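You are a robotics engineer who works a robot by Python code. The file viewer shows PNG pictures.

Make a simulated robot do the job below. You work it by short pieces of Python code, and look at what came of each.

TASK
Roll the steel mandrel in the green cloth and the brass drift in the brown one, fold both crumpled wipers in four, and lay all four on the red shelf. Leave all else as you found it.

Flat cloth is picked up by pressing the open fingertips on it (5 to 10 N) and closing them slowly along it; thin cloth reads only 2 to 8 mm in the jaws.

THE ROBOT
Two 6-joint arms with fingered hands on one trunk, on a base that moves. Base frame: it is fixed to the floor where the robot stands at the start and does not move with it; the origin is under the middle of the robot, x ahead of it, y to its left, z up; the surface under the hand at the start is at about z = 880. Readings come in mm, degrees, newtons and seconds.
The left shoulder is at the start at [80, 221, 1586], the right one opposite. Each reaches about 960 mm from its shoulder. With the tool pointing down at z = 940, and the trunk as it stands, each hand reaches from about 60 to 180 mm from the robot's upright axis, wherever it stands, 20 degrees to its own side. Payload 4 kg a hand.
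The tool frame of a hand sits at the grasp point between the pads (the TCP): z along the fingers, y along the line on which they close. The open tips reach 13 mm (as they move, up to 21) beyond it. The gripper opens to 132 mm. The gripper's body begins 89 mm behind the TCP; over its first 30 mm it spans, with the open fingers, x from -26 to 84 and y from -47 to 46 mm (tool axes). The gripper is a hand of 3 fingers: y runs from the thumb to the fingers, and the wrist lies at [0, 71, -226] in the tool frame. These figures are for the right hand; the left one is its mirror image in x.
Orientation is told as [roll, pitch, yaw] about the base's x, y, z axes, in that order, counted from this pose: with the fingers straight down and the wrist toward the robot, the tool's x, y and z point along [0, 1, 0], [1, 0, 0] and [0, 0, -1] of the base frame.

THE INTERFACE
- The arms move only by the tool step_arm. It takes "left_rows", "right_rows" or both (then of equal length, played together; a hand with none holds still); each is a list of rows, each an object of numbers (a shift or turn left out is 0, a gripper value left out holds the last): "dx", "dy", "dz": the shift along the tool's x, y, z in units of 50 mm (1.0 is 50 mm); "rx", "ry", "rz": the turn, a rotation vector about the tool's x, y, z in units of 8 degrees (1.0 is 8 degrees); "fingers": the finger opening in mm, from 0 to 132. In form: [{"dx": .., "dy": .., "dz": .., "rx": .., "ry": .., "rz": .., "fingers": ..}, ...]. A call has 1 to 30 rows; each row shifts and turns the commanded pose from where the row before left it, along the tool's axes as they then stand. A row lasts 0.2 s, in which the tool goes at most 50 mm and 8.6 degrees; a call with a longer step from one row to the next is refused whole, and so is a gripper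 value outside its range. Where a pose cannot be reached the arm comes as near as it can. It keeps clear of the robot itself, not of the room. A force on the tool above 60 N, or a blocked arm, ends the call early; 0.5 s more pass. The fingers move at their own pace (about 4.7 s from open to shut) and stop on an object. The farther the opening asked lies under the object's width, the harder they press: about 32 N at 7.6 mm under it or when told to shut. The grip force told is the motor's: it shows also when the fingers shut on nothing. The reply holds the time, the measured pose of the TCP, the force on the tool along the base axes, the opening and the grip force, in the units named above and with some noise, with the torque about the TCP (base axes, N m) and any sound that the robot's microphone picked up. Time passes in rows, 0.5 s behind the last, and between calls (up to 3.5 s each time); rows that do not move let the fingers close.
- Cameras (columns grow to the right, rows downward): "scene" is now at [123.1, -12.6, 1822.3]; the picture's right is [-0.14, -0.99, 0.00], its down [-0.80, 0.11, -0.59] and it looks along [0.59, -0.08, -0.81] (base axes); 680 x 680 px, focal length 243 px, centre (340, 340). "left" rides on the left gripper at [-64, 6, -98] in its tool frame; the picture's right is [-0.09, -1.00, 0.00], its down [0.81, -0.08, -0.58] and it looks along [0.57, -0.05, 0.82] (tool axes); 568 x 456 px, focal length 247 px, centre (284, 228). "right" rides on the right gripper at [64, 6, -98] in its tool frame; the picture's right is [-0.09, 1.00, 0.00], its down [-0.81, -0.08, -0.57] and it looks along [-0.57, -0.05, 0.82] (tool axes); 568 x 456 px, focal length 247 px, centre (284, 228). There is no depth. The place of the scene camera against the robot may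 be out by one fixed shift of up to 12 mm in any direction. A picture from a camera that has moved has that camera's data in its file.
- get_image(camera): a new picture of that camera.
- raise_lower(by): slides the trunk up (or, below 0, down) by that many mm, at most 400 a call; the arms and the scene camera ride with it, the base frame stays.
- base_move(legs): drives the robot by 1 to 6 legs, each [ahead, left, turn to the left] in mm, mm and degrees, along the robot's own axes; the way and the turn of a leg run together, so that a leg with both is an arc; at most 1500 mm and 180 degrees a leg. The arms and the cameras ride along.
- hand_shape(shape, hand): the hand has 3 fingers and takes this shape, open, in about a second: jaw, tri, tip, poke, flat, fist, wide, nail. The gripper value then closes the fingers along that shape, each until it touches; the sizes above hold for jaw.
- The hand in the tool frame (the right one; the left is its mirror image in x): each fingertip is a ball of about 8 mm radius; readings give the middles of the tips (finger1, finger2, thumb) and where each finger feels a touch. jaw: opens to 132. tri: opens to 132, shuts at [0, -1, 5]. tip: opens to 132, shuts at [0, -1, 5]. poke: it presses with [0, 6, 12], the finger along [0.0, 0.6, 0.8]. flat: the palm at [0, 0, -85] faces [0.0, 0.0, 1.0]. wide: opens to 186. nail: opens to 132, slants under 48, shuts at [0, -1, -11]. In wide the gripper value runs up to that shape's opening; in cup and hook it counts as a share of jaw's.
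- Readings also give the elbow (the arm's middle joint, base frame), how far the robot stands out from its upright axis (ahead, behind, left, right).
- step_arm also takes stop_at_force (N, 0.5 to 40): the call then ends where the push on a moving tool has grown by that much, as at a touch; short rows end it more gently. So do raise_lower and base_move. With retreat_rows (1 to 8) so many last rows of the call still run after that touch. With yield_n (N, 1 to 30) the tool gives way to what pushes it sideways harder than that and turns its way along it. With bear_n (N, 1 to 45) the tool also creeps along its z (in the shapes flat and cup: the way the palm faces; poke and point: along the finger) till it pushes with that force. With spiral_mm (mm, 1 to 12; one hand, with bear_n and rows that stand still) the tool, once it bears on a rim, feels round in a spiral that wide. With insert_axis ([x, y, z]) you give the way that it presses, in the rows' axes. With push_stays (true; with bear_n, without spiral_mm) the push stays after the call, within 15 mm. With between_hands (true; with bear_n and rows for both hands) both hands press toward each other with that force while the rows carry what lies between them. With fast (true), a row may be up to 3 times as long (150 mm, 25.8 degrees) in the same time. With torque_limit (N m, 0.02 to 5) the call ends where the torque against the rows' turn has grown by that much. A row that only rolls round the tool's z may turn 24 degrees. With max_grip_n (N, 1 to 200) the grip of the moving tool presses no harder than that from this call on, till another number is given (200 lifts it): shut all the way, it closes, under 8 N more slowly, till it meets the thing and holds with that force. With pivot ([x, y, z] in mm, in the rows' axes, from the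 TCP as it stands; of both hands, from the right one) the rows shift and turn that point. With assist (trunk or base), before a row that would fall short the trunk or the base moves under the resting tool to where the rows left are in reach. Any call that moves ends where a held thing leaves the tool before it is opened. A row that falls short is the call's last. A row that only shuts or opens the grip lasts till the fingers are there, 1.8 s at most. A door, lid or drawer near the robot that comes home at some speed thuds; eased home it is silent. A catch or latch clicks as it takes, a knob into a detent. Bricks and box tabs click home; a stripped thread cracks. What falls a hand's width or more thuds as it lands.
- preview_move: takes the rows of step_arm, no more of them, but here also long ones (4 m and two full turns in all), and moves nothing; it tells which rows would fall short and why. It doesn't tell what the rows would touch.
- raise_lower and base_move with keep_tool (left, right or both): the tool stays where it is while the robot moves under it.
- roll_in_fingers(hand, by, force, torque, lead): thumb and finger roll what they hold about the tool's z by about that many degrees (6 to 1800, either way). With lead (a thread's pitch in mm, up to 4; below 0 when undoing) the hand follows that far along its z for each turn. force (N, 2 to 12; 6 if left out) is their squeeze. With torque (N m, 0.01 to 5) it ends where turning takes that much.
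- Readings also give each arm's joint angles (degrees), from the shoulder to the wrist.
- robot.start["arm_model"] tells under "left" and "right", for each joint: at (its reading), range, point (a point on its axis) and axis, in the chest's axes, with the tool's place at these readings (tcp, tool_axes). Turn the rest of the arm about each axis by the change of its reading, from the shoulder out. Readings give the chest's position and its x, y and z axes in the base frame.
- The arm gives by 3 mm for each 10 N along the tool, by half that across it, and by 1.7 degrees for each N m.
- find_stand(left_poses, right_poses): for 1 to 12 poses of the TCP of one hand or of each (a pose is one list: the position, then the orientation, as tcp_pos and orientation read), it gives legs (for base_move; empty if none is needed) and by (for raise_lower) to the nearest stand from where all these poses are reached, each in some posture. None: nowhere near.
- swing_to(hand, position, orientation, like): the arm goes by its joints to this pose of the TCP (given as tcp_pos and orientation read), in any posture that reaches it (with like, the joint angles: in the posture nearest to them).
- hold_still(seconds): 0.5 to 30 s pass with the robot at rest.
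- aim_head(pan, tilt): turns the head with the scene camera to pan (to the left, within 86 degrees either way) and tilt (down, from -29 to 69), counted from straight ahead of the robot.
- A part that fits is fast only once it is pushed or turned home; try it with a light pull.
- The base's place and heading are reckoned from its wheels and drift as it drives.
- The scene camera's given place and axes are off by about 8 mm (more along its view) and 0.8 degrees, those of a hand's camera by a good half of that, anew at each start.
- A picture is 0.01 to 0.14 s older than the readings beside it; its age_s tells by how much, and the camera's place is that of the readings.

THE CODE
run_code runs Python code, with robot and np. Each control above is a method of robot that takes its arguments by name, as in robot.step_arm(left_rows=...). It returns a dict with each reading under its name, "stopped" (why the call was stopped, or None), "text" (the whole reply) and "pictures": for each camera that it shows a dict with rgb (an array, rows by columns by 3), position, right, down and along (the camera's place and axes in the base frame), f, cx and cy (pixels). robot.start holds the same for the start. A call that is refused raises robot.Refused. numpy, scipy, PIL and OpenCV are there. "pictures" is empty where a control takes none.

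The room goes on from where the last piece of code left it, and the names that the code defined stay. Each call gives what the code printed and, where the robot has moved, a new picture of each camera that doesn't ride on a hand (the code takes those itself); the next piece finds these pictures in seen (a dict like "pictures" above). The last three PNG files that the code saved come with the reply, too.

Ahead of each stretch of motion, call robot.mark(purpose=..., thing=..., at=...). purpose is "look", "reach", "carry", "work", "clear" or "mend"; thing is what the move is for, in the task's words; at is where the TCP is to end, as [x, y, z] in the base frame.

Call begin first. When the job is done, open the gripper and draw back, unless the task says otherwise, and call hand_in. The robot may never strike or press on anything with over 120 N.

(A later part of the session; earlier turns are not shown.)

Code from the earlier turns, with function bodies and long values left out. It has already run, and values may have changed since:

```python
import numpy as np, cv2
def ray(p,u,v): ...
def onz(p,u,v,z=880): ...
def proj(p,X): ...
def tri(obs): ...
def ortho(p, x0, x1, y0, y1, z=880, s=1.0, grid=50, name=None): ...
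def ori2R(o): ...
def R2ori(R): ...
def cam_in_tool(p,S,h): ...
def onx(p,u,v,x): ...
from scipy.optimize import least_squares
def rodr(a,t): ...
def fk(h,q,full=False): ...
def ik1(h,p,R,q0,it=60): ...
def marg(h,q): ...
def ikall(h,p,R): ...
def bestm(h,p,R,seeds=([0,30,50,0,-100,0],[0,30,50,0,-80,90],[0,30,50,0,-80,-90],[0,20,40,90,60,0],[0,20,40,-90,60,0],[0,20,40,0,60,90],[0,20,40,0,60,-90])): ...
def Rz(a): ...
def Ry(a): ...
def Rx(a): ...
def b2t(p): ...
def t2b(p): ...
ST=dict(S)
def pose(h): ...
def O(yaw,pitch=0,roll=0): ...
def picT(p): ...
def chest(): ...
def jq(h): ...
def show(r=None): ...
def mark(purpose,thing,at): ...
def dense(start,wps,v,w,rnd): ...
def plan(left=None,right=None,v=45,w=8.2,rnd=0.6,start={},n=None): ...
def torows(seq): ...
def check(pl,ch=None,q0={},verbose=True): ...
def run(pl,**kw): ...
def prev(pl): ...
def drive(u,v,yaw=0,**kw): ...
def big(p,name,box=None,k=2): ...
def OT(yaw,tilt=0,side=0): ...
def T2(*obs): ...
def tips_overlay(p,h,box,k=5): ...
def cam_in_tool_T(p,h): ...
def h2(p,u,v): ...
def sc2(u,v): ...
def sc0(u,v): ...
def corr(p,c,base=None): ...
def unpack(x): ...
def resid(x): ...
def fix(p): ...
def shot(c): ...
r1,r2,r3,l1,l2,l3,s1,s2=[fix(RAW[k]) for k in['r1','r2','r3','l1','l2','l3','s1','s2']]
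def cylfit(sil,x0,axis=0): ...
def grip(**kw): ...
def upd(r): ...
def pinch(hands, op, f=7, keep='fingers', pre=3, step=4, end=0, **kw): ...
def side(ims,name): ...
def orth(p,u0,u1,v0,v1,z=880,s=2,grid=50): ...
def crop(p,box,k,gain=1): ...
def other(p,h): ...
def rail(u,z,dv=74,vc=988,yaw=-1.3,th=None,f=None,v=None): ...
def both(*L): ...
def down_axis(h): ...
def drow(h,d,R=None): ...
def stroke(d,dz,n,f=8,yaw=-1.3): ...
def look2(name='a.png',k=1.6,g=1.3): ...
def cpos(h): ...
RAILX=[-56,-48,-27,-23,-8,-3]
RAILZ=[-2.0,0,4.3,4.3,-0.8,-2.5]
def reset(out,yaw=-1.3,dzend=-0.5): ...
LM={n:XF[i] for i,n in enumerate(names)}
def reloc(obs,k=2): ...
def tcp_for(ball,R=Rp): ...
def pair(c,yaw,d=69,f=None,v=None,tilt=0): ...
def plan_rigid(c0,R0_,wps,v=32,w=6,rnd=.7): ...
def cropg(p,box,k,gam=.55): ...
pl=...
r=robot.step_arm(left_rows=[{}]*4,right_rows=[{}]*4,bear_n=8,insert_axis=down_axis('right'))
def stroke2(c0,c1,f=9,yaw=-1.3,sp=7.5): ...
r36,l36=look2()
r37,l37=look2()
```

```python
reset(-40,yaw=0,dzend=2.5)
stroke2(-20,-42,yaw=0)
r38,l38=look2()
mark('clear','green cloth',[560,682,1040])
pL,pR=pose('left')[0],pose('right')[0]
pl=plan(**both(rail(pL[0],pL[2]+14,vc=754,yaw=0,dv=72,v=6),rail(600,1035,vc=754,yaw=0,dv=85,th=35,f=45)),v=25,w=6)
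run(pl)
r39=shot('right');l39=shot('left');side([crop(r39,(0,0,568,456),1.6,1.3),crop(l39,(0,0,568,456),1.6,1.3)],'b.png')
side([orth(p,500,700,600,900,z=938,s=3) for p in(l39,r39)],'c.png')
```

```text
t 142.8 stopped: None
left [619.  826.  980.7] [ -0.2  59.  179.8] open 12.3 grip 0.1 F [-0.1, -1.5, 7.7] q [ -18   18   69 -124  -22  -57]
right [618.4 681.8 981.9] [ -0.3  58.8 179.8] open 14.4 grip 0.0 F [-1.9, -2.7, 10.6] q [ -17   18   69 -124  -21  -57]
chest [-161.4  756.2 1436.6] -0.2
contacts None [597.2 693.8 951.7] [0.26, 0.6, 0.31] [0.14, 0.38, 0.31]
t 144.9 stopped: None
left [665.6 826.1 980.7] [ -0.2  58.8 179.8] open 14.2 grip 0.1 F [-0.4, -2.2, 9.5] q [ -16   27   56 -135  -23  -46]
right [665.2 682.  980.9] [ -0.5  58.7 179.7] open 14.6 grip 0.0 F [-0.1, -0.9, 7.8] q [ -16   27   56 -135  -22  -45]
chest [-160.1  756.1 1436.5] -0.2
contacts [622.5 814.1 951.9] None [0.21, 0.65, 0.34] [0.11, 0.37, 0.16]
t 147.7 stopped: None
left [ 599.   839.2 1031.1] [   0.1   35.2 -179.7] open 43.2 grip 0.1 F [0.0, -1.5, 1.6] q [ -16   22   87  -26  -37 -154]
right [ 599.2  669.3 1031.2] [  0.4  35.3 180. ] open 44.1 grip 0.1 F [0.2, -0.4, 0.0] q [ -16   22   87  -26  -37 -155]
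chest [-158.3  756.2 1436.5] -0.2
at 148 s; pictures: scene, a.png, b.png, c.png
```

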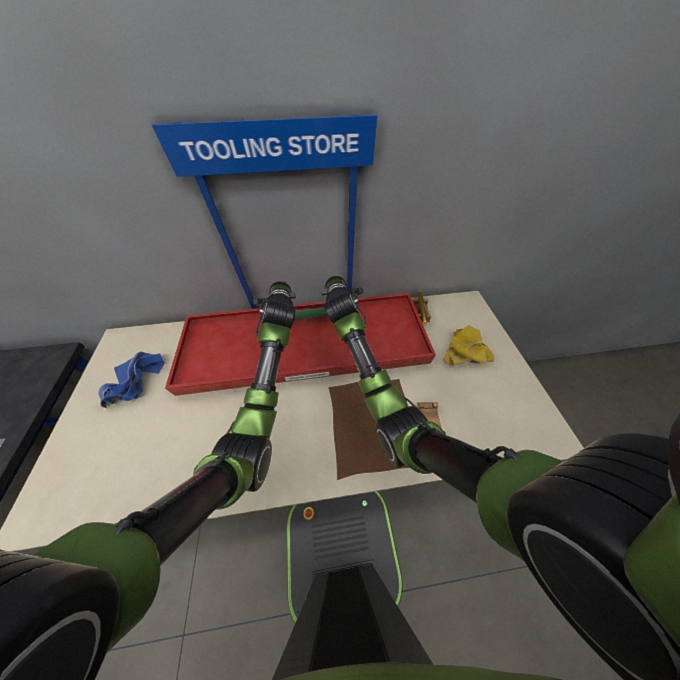

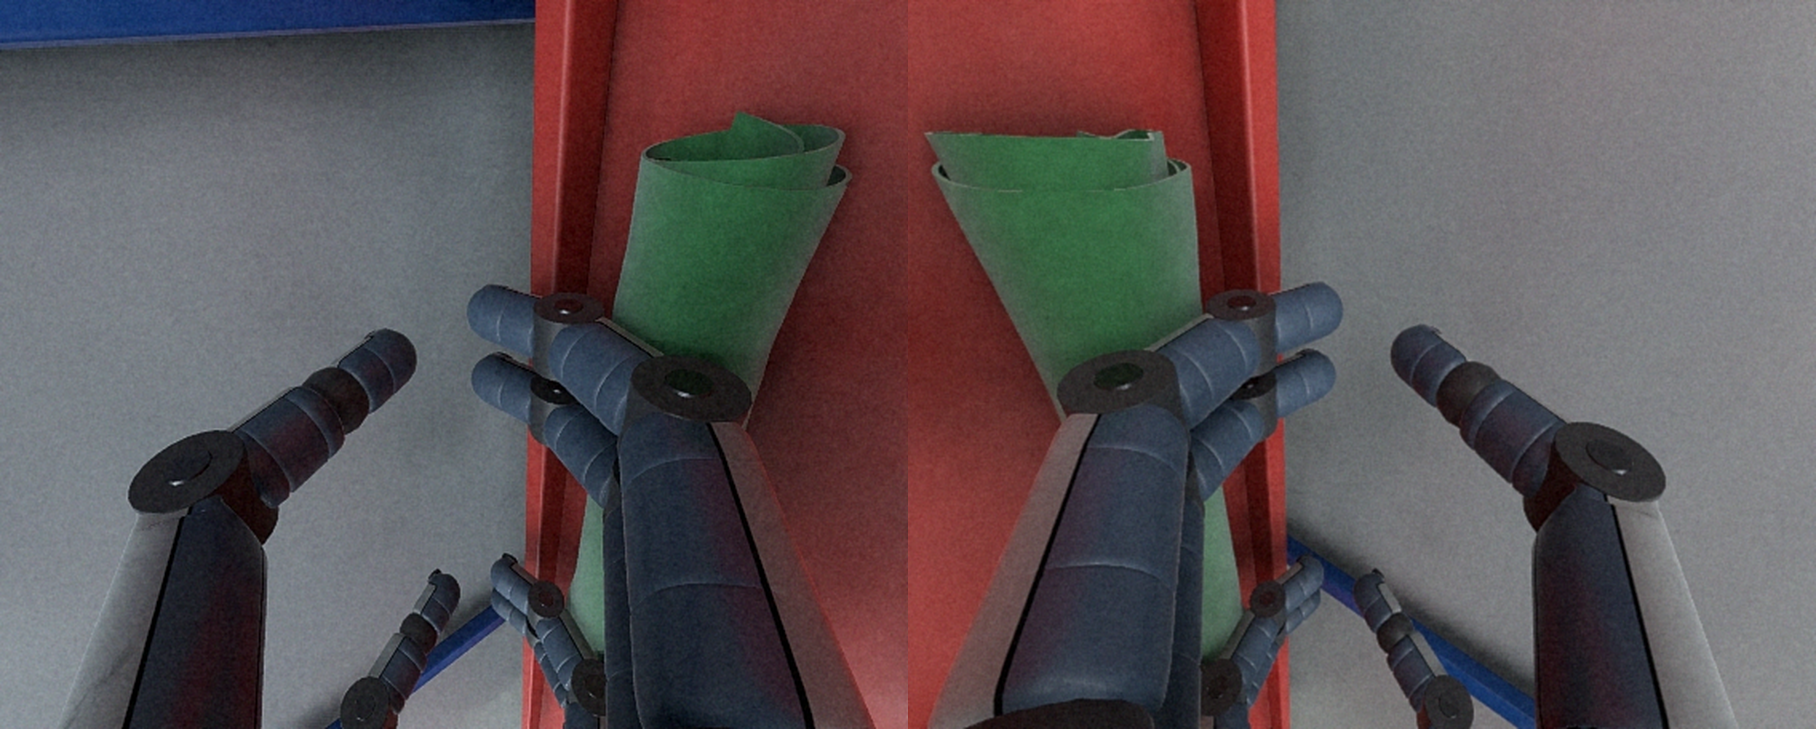

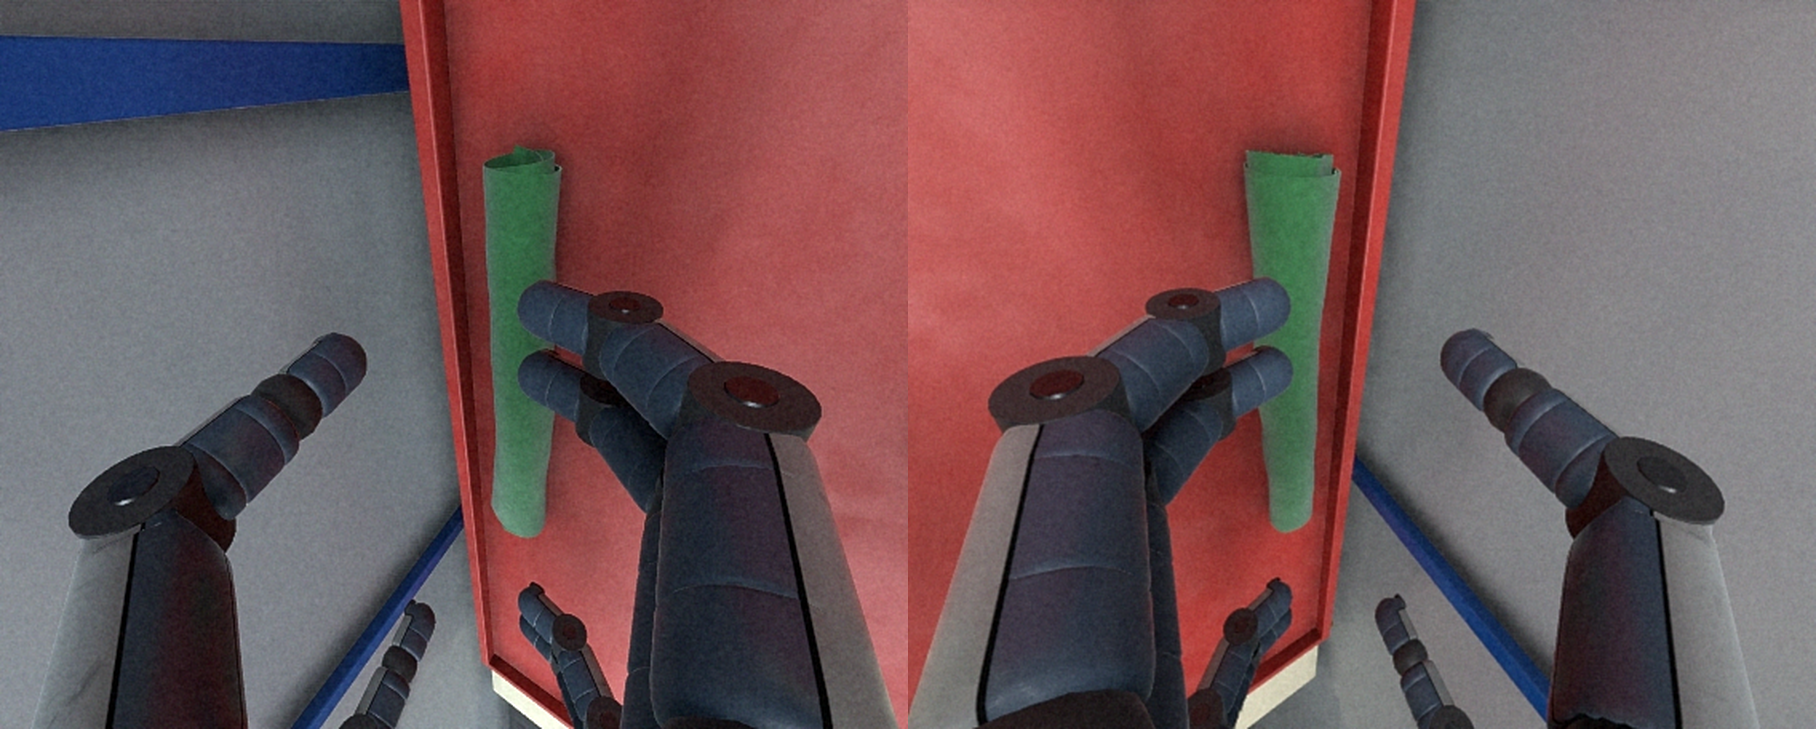

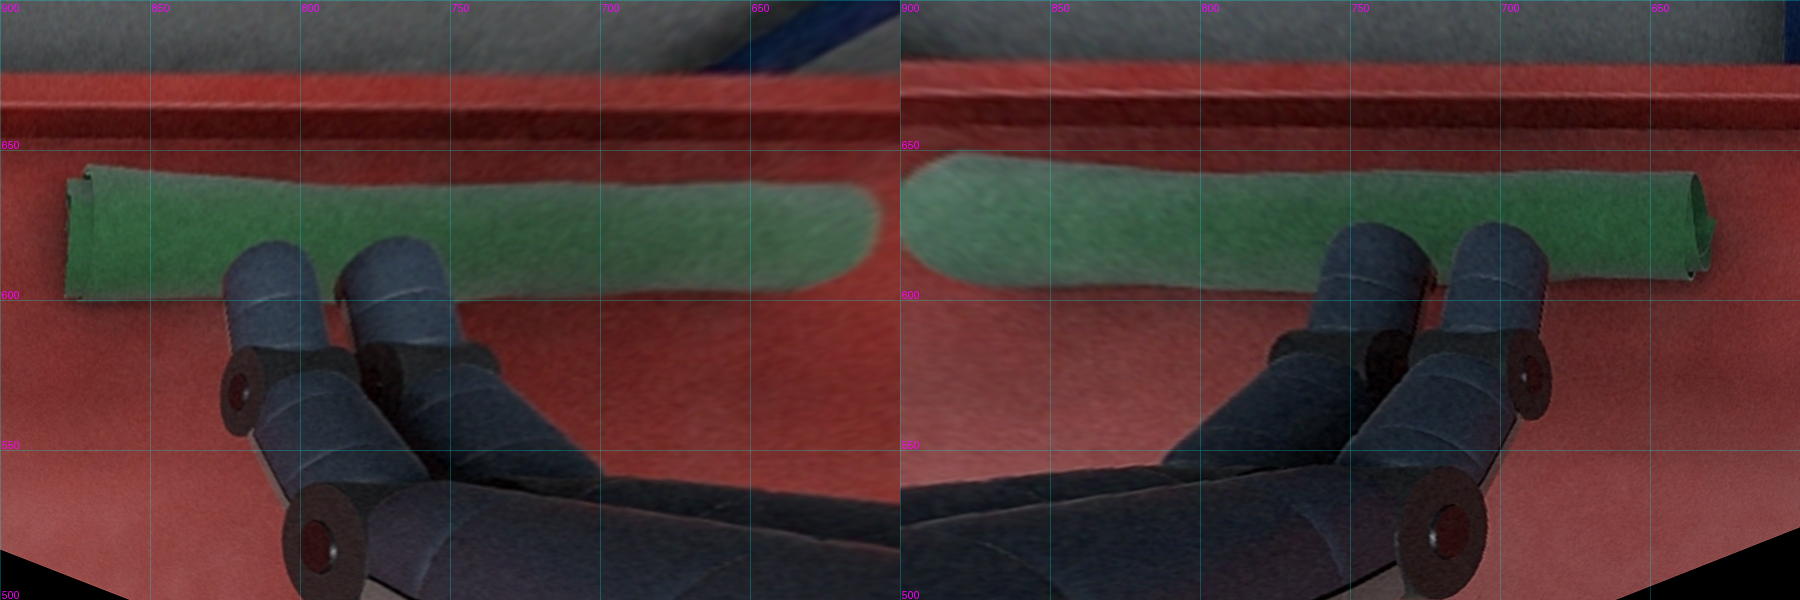

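```python
Rd=Rx(10)@Ry(-10)@O(77.6)
pl=plan(right=[([560,560,1030],OT(130,15),40),([555,452,1005],Rd,34)],left=[([505,925,1010],OT(-170,0),34)],v=42)
check(pl)
mark('reach','brass drift',[620,298,1005])
run(pl)
drive(-100,603)
r40=shot('right');l40=shot('left');s11=shot('scene');big(r40,'a.png');big(l40,'b.png')
```

```text
left rows 17 err 0.0 margin 7.7 jump 4 qend [  -7   26   90  -11  -77 -164] wrist [ 436.  913. 1231.]
right rows 17 err 0.0 margin 14.2 jump 6 qend [   5   42   63  -29 -101  -86] wrist [ 531.  481. 1233.]
arm gap 168
t 151.5 stopped: None
left [ 505.2  924.7 1010.4] [   0.     0.1 -170.3] open 33.8 grip 0.1 F [-0.1, -0.4, 0.6] q [  -7   26   92  -11  -79 -165]
right [ 555.5  451.9 1005.1] [ -7.7 -12.1  77.8] open 34.6 grip 0.0 F [0.0, 0.7, -0.1] q [   5   41   66  -29 -102  -87]
chest [-157.5  755.7 1436.5] -0.2
t 153.8 stopped: None
left [ 567.8  772.5 1009.8] [   0.     0.  -170.2] open 33.8 grip 0.1 F [0.1, -0.8, 0.7] q [  -7   26   92  -11  -78 -165]
right [ 619.2  300.1 1005.3] [ -7.7 -12.1  77.9] open 34.6 grip 0.1 F [0.1, -0.1, -0.5] q [   5   41   66  -29 -102  -87]
chest [ -94.6  602.4 1436.5] -0.1
base [-98.9 602.4   0. ]
at 154 s; pictures: scene, a.png, b.png
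```

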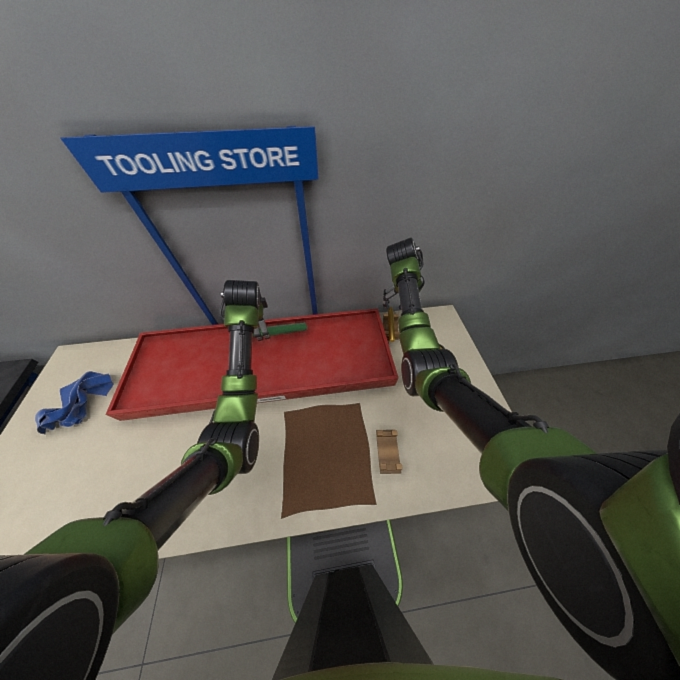

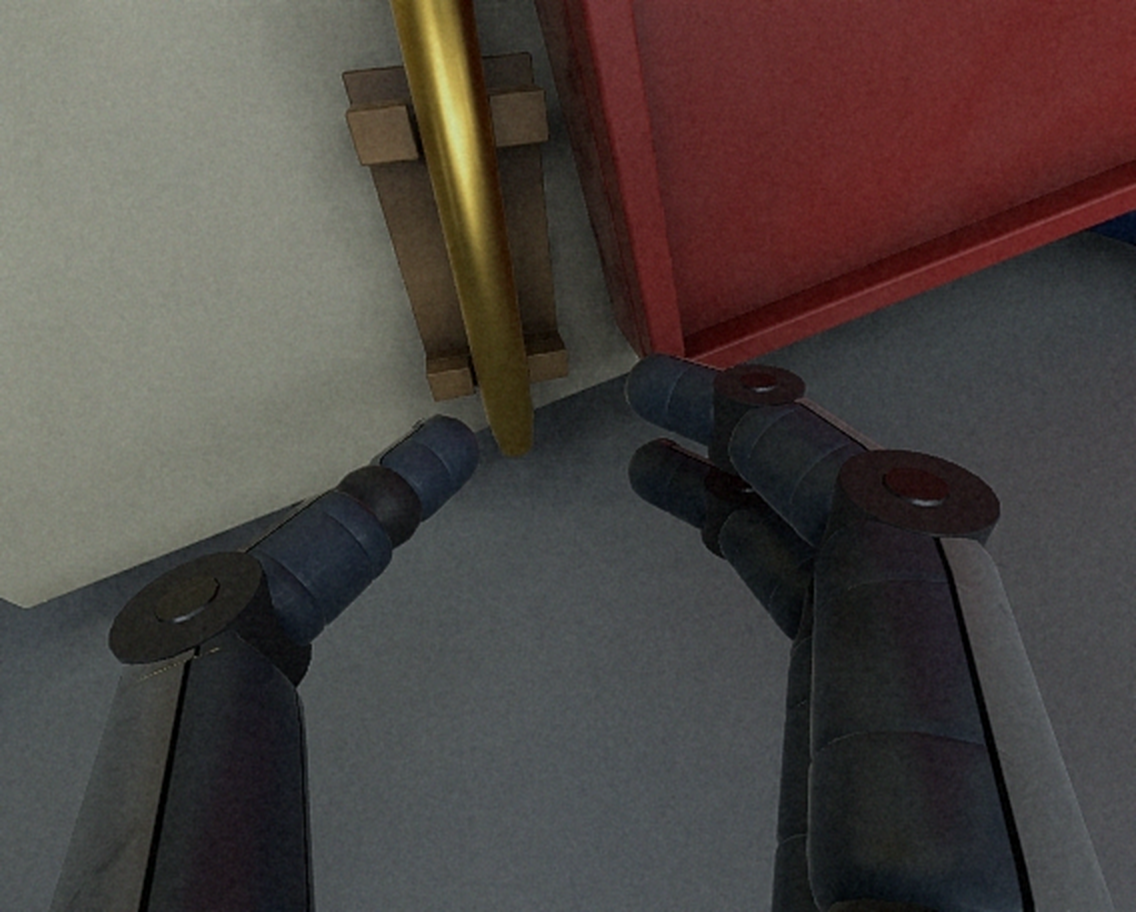

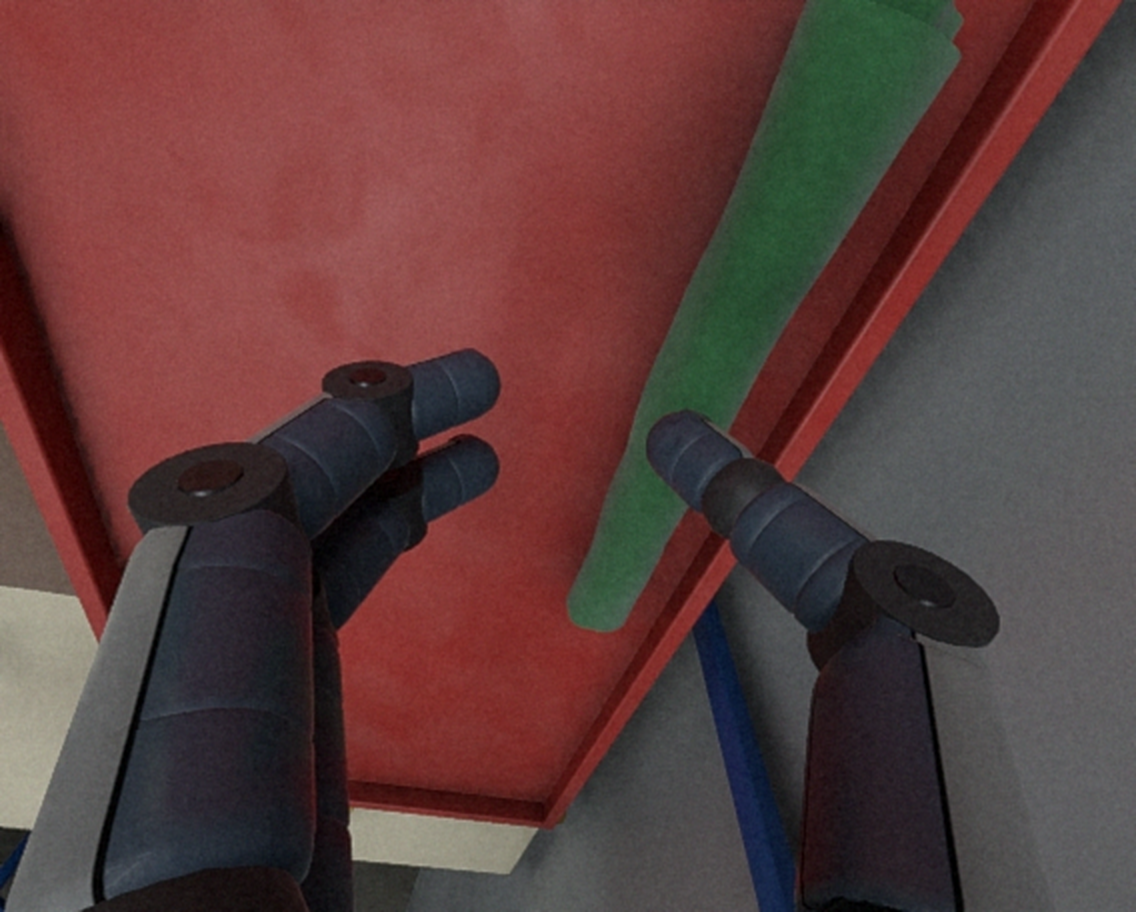

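```python
print('checks: table corner',onz(r40,13.5,303.5,880),LM['tbr'],'rim inner far',onz(r40,342,179,938.5),'rim outer',onz(r40,292,0,938.5),onz(r40,325,176,938.5))
side([cropg(r40,(160,0,350,240),4),cropg(r3,(235,365,305,445),10),cropg(s11,(370,290,420,360),12)],'a.png')
sil=[(r40,395,20),(r40,474,20),(r40,432,190),(r40,499,190),(r40,466,330),(r40,522,330),(r3,527,800),(r3,552,800),(r2,535,650),(r2,554,650)]
print(cylfit(sil,[300,903,-12,9,620]))
for z in(900,904): print(z,onz(r40,258,226,z),onz(r3,539/2,780/2,z),onz(r2,544/2,626/2,z))
print('posts',[onz(r40,u/2,v/2,906) for u,v in[(383,134),(519,116),(450,383),(547,364)]])
```

```text
checks: table corner [695.9  -1.4 880. ] [703.   -2.3 879.2] rim inner far [659.6 354.2 938.5] rim outer [553.9 344.7 938.5] [651.3 342.2 938.5]
(array([296.4, 869.1, -13. ,  12.6]), array([-0.2,  0.1,  0.8, -0.3,  0.5,  0.3,  0.4,  0.1, -1.4, -0.2]))
900 [704.7 274.9 900. ] [541.9 315.8 900. ] [540.6 315.8 900. ]
904 [701.3 275.6 904. ] [532.2 318.3 904. ] [535.3 317.1 904. ]
posts [array([565.6, 286. , 906. ]), array([574.7, 326. , 906. ]), array([651.3, 265.3, 906. ]), array([660.3, 305.7, 906. ])]
at 154 s; pictures: none, as the robot has not moved
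```

```python
X=onz(r40,(432+499)/4,95,902.5);print(X,np.arccos(ray(r40,216,95)@ray(r40,249.5,95))*np.linalg.norm(X-r40['position']),onz(r40,(395+474)/4,10,902.5),onz(r40,(466+522)/4,165,902.5))
Rd=Rz(-13.3)@Rx(14)@Ry(-7)@O(90);gD=np.array([614,295.3,905.5])
pl=plan(right=[(gD+[0,-1,48],Rd,30),(gD+[0,-1,16],Rd,30,16)],v=28);check(pl)
run(pl)
r41=shot('right');big(r41,'a.png');big(shot('scene'),'b.png',(350,260,450,370),8)
```

```text
[588.4 302.1 902.5] 21.863918252047878 [547.2 312.2 902.5] [638.5 291.  902.5]
right rows 7 err 0.0 margin 14.3 jump 3 qend [  6  40  52 -27 -90 -80] wrist [ 591.  315. 1151.]
t 156.2 stopped: None
left [ 568.3  771.8 1009.8] [   0.     0.  -170.2] open 33.8 grip 0.0 F [0.1, -0.4, 0.3] q [  -7   26   92  -11  -78 -165]
right [613.6 294.1 921. ] [ -6.9 -13.9  76.7] open 30.2 grip 0.0 F [0.2, 0.3, 0.1] q [  6  39  55 -27 -92 -81]
chest [ -94.2  601.5 1436.5] -0.1
at 156 s; pictures: scene, a.png, b.png
```

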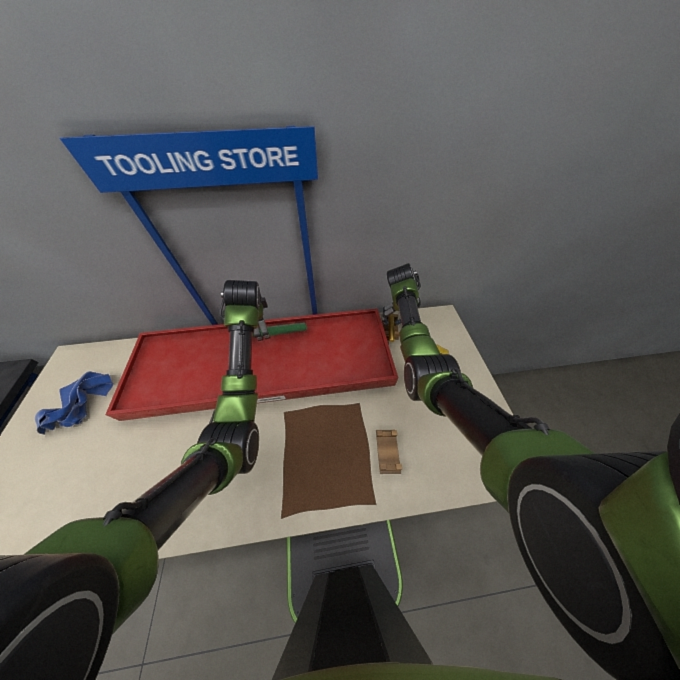

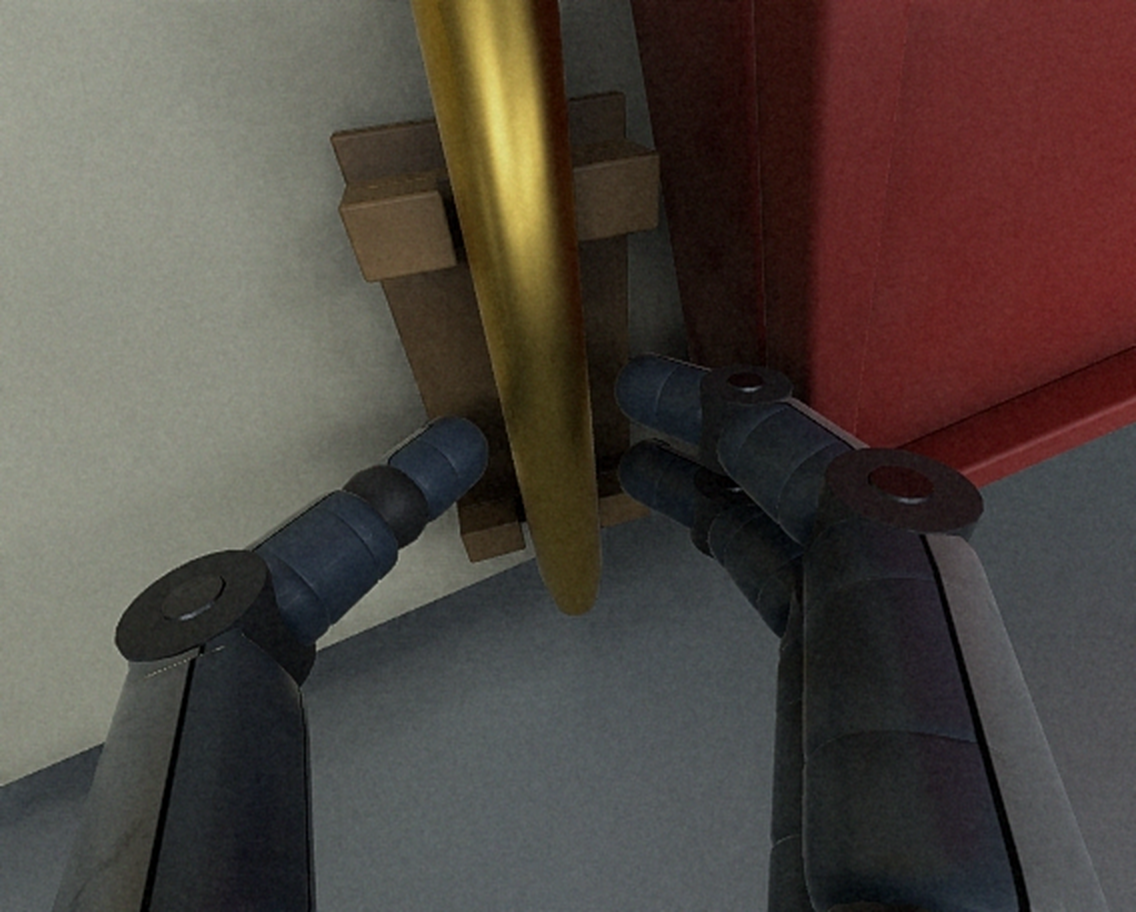

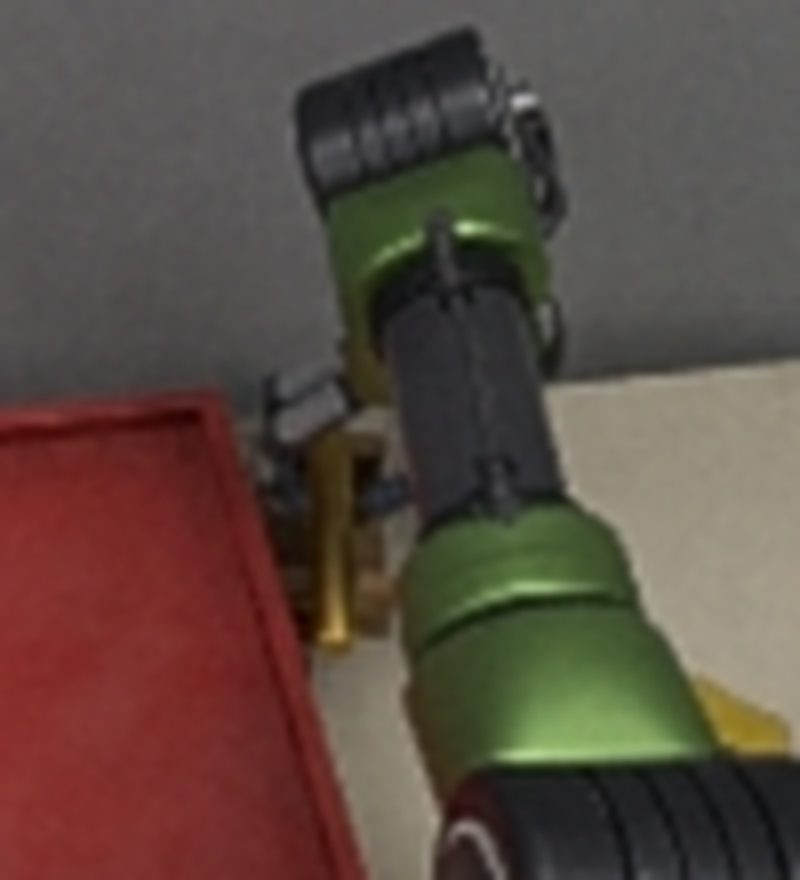

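```python
sil=[(r40,395,20),(r40,474,20),(r40,432,190),(r40,499,190),(r40,466,330),(r40,522,330),(r41,415,20),(r41,560,20),(r41,465,250),(r41,578,250),(r41,510,450),(r41,594,450)]
fit,res=cylfit(sil,[296,903,-13,10.5,614]);print(fit,res)
print('far end',T2((r40,515,452),(r41,577,607)),'post',T2((r40,362,164),(r41,368,281)),T2((r40,343,72),(r41,331,134)))
```

```text
[296.5 905.5 -13.2  10.7] [-0.4 -0.1  0.3 -0.3 -0.1  0.4 -0.2  0.   0.2 -0.   0.3  0.1]
far end (array([697.7, 276.2, 907.9]), np.float64(0.5)) post (array([570.9, 275.5, 901.8]), np.float64(0.0)) (array([550. , 280. , 879.2]), np.float64(0.4))
at 156 s; pictures: none, as the robot has not moved
```

```python
gD=np.array([612.5,296.5,906.5])
mark('reach','brass drift',gD)
r=run(plan(right=[(gD,Rd)],v=6,rnd=.3),stop_at_force=5)
r=grip(right=10);print(ST['right_fingertips'],ST.get('right_touch'),ST['right_torque'])
mark('carry','brass drift',[225,607,893])
r=run(plan(right=[(gD+[0,-2,40],Rd,None,14),(gD+[-25,10,85],Rd)],v=28));print(ST['right_fingertips'],ST.get('right_touch'),ST['right_torque'])
r42=shot('right');big(r42,'a.png')
```

```text
t 157.5 stopped: None
left [ 568.3  771.8 1009.8] [   0.     0.  -170.2] open 33.8 grip 0.1 F [0.0, -0.4, 0.4] q [  -7   26   92  -11  -78 -165]
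right [612.3 296.1 907.7] [ -6.9 -13.9  76.7] open 30.2 grip 0.1 F [0.0, -0.4, 0.8] q [  6  39  54 -27 -90 -80]
chest [ -94.2  601.5 1436.5] -0.1
t 159.2 stopped: None
left [ 568.5  771.6 1009.7] [   0.     0.  -170.2] open 33.8 grip 0.0 F [0.0, -0.6, 0.2] q [  -7   26   92  -11  -78 -165]
right [612.4 296.1 905.8] [ -6.9 -13.9  76.7] open 17.6 grip 31.3 F [-0.1, 0.0, -0.2] q [  6  39  53 -27 -90 -80]
chest [ -93.5  601.1 1436.4] -0.1
[[11.5, 16.9, 4.6], [-12.0, 16.4, 5.0], [0.0, -15.1, 2.4]] [[11.0, 12.4, 3.9], [-12.5, 12.4, 4.0], [0.2, -9.5, 2.7]] [-0.02, 0.0, 0.01]
t 162.1 stopped: None
left [ 568.6  771.6 1009.6] [   0.     0.  -170.2] open 33.8 grip 0.1 F [0.0, -0.4, 0.6] q [  -7   26   92  -11  -78 -165]
right [586.9 306.7 992.7] [ -7.  -14.4  76.7] open 17.6 grip 31.9 F [0.1, -0.3, -5.4] q [   5   35   75  -27 -106  -87]
chest [ -93.5  601.2 1436.4] -0.1
[[12.2, 16.3, 5.0], [-12.0, 16.4, 5.0], [0.0, -15.1, 2.4]] [[11.4, 11.6, 4.3], [-11.9, 11.5, 4.3], [0.1, -9.9, 3.0]] [0.05, -0.01, 0.02]
at 162 s; pictures: scene, a.png
```

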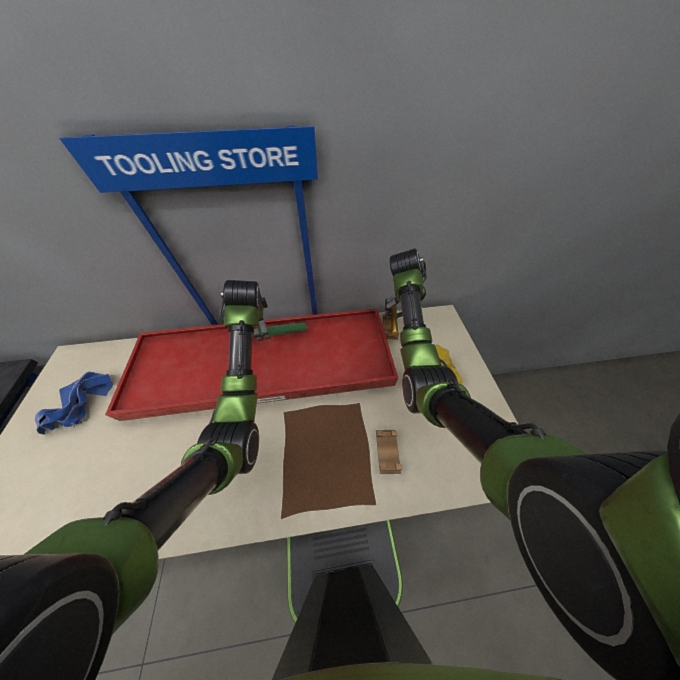

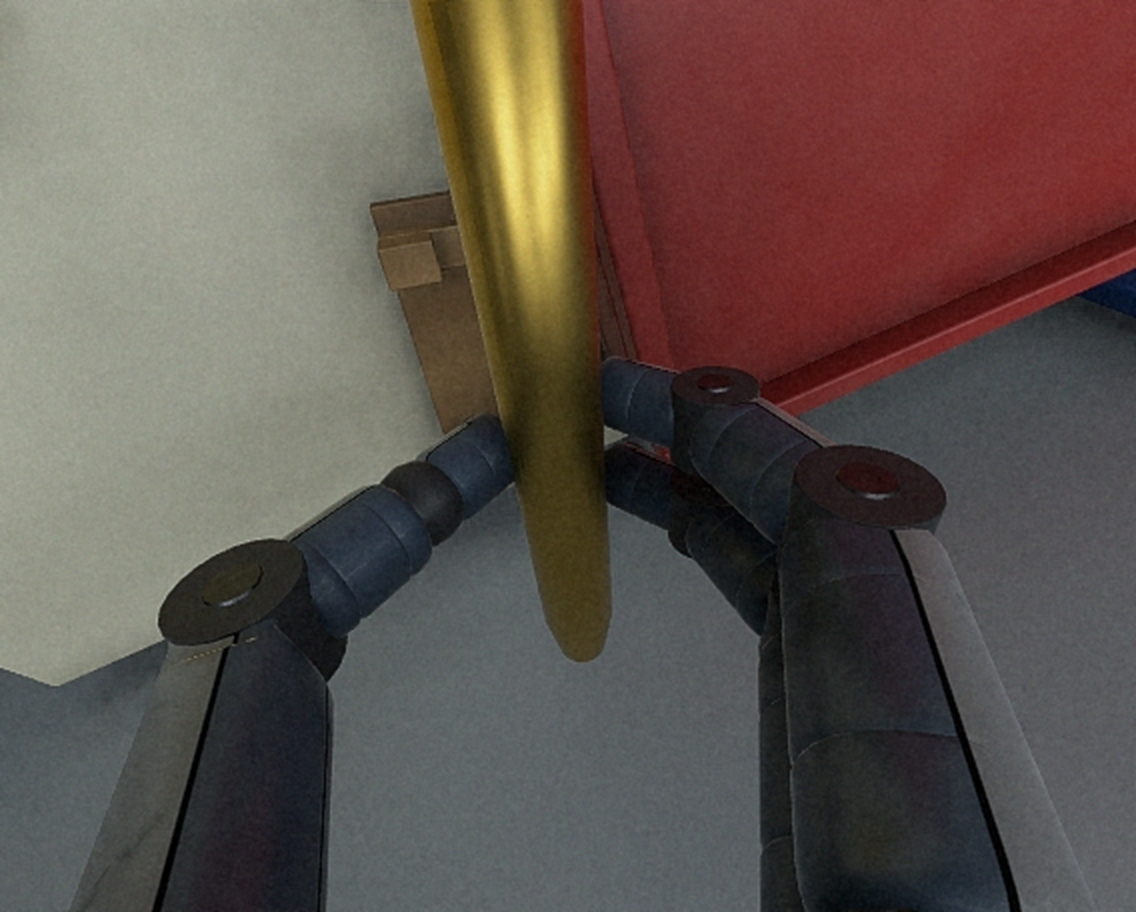

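```python
drive(-375,607)
s12=shot('scene');r43=shot('right');l43=shot('left');big(r43,'a.png');big(l43,'b.png');print(ST['right_fingertips'],ST.get('right_touch'))
```

```text
t 163.9 stopped: None
left [ 288.7  771.  1011.1] [   0.     0.2 -170.6] open 33.8 grip 0.2 F [0.1, -0.1, 1.2] q [  -7   26   91  -11  -78 -165]
right [303.6 306.  994.1] [ -7.2 -14.5  76.3] open 17.6 grip 31.3 F [-1.0, 0.5, -5.3] q [   5   35   74  -27 -105  -87]
chest [-379.4  605.1 1436.4] -0.5
base [-380.1  607.1    0. ]
[[12.2, 16.3, 5.0], [-12.0, 16.4, 5.0], [0.0, -15.1, 2.4]] [[10.7, 12.1, 4.1], [-12.1, 11.9, 4.3], [0.6, -10.0, 2.5]]
at 164 s; pictures: scene, a.png, b.png
```

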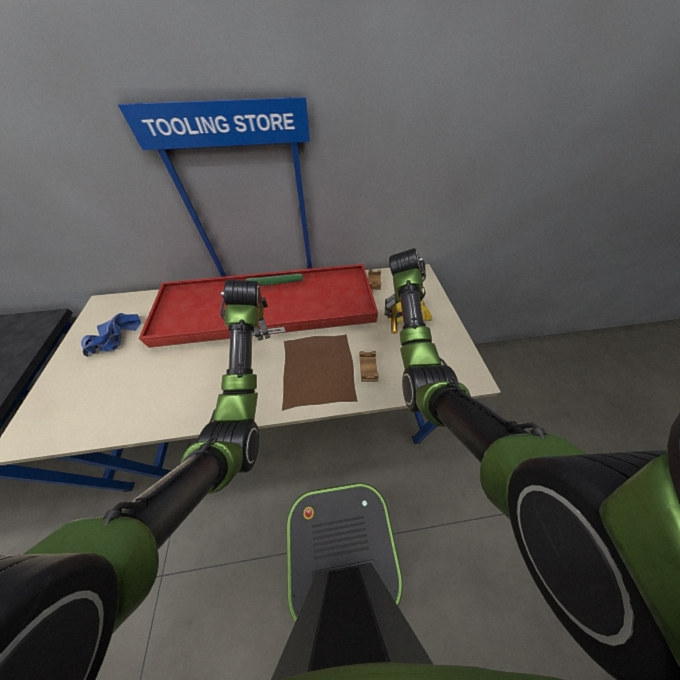

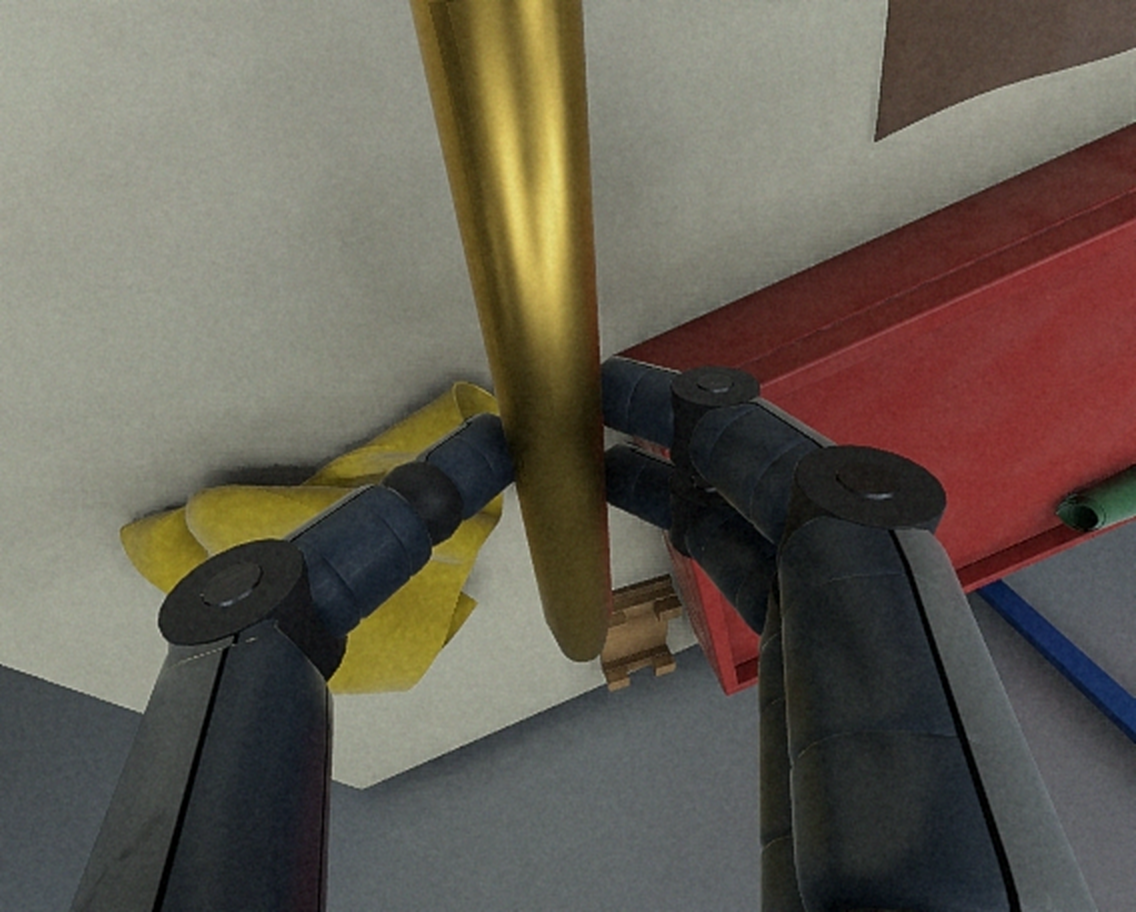

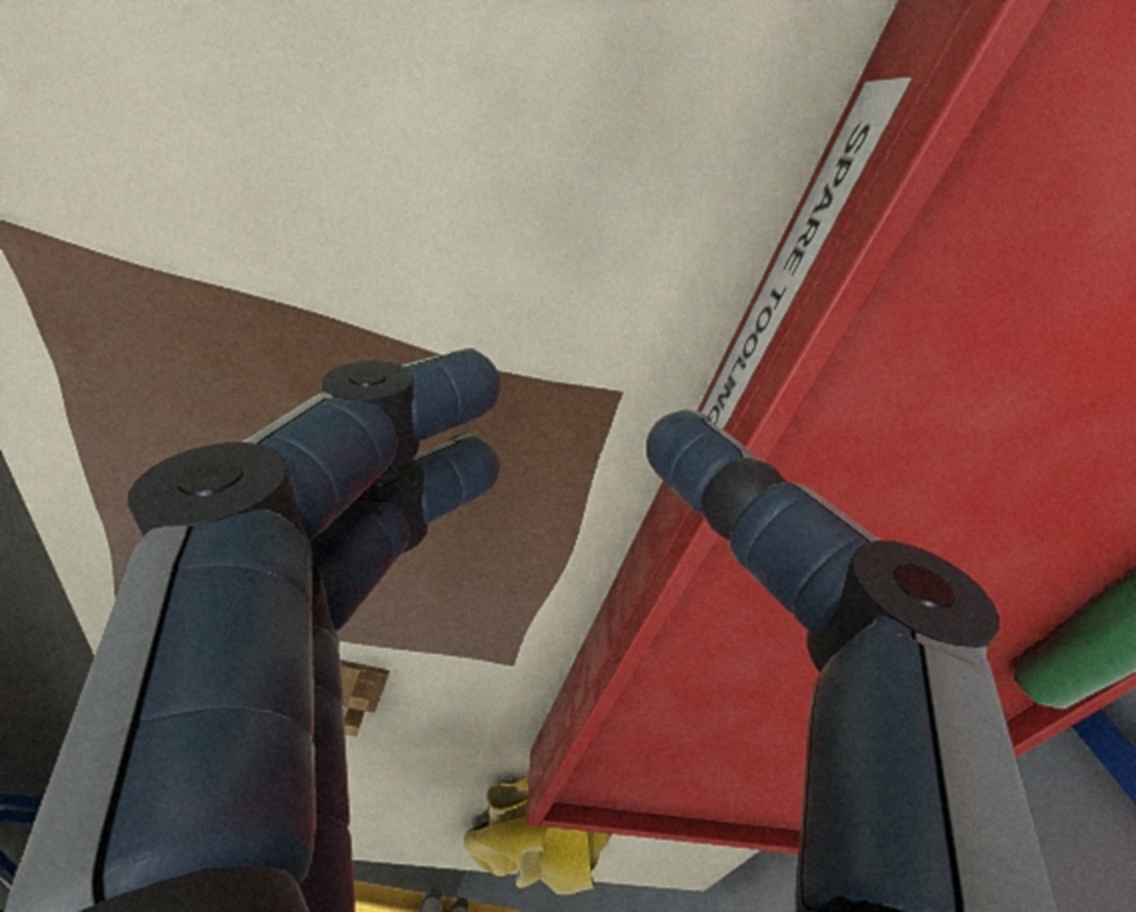

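```python
q=cam_in_tool_T(r43,'right')
def f(x):
    c=np.array([0,x[0],x[1]]);a=np.array([1,x[2],x[3]]);r=[]
    for u,v in[(414,20),(582,20),(470,250),(595,250),(500,400),(534,570),(609,570)]:
        n=np.cross(a,ray(q,u/2,v/2));n/=np.linalg.norm(n);r.append(abs((c-q['position'])@n)-10.7)
    return r
s=least_squares(f,[0,2,0,0.1]);print(s.x,np.degrees(s.x[2:]),np.round(s.fun,1))
ax_tool=Rd.T@np.array([np.cos(np.radians(-13.2)),np.sin(np.radians(-13.2)),0]);print('expected axis',np.degrees(ax_tool[1:]/ax_tool[0]))
reloc([(r43,875,143,'bfr'),(r43,360,789,'tbr'),(r43,725,695,'Xsft'),(l43,623,392,'bfl'),(l43,515,666,'bfr'),(l43,531,826,'Xsct')])
Rpl=Rz(-1.9)@Rx(7)@O(180)
print('axis in world',Rpl@ax_tool)
```

```text
[ 1.   3.5  0.  -0.1] [ 0.5 -6.4] [ 0.5 -0.1 -0.5  0.2 -0.3  0.2 -0. ]
expected axis [-0.1 -7.1]
shift [-1.7 -0.8  0.5] res [-1.  -1.4  0.3  0.6  1.3 -0.6  1.5  1.   0.5  0.1 -0.5 -1.1]
axis in world [ 0.  1. -0.]
at 164 s; pictures: none, as the robot has not moved
```

```python
tg=np.array([217,607.5,901])
pl=plan(right=[([270,400,985],Rz(-70)@Rx(3)@OT(180,4)),([220,585,945],Rz(-8)@Rx(7)@O(180)),(tg+[0,0,22],Rpl),(tg,Rpl,None,16)],
        left=[([292,775,975],OT(-170),26)],v=40)
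check(pl);run(pl)
r=robot.step_arm(right_rows=[drow('right',[0,0,-1.5])]*7,stop_at_force=4);show(r);print(ST.get('right_touch'))
mark('clear','brass drift',[217,607,930])
r=robot.step_arm(right_rows=[{'fingers':18},{'fingers':22,'dz':-.015},{'fingers':27,'dz':-.02},{'fingers':32,'dz':-.02},{'fingers':36}]);show(r)
r44=shot('right');big(r44,'a.png');s13=shot('scene');orth(s13,0,380,440,780,z=890).save('b.png')
```

```text
left rows 18 err 0.0 margin 7.4 jump 2 qend [  -7   26   84  -11  -71 -163] wrist [ 222.  763. 1196.]
right rows 18 err 0.0 margin 11.3 jump 6 qend [ -24   18   83  -13  -62 -150] wrist [ 145.  582. 1120.]
arm gap 197
t 168.8 stopped: None
left [293.8 775.7 973. ] [   0.1    0.  -170.1] open 23.9 grip 0.2 F [-0.2, -0.6, 1.1] q [  -7   25   87  -11  -73 -164]
right [218.6 607.1 899.6] [ -7.   -0.2 178. ] open 17.6 grip 31.4 F [0.4, 0.4, -4.9] q [ -24   17   86  -13  -64 -150]
chest [-374.8  606.  1436.4] 0.0
t 170.5 stopped: stopped in row 6 (right hand): the force on the tool changed by as much as was asked; the commanded pose now lies on the row's line, as far along as the tool got
left [294.1 775.9 972.9] [   0.1    0.  -170.1] open 23.9 grip 0.0 F [-0.4, -0.7, 1.0] q [  -7   25   87  -11  -73 -164]
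right [218.8 607.1 895.4] [ -6.9  -0.4 178. ] open 17.6 grip 32.4 F [0.5, 1.2, -2.6] q [ -24   17   85  -13  -64 -150]
chest [-374.8  606.3 1436.4] 0.0
[[11.4, 12.7, 5.0], [-12.2, 11.7, 4.3], [0.2, -10.0, 3.9]]
t 172.2 stopped: None
left [293.5 775.7 973.2] [   0.1    0.  -170.1] open 23.9 grip 0.0 F [-0.6, -0.8, 0.9] q [  -7   25   87  -11  -73 -164]
right [218.7 606.6 897.9] [ -7.   -0.2 178. ] open 35.4 grip 0.1 F [0.1, 0.6, -0.4] q [ -24   17   86  -13  -64 -150]
chest [-375.5  606.1 1436.5] 0.0
at 172 s; pictures: scene, a.png, b.png
```

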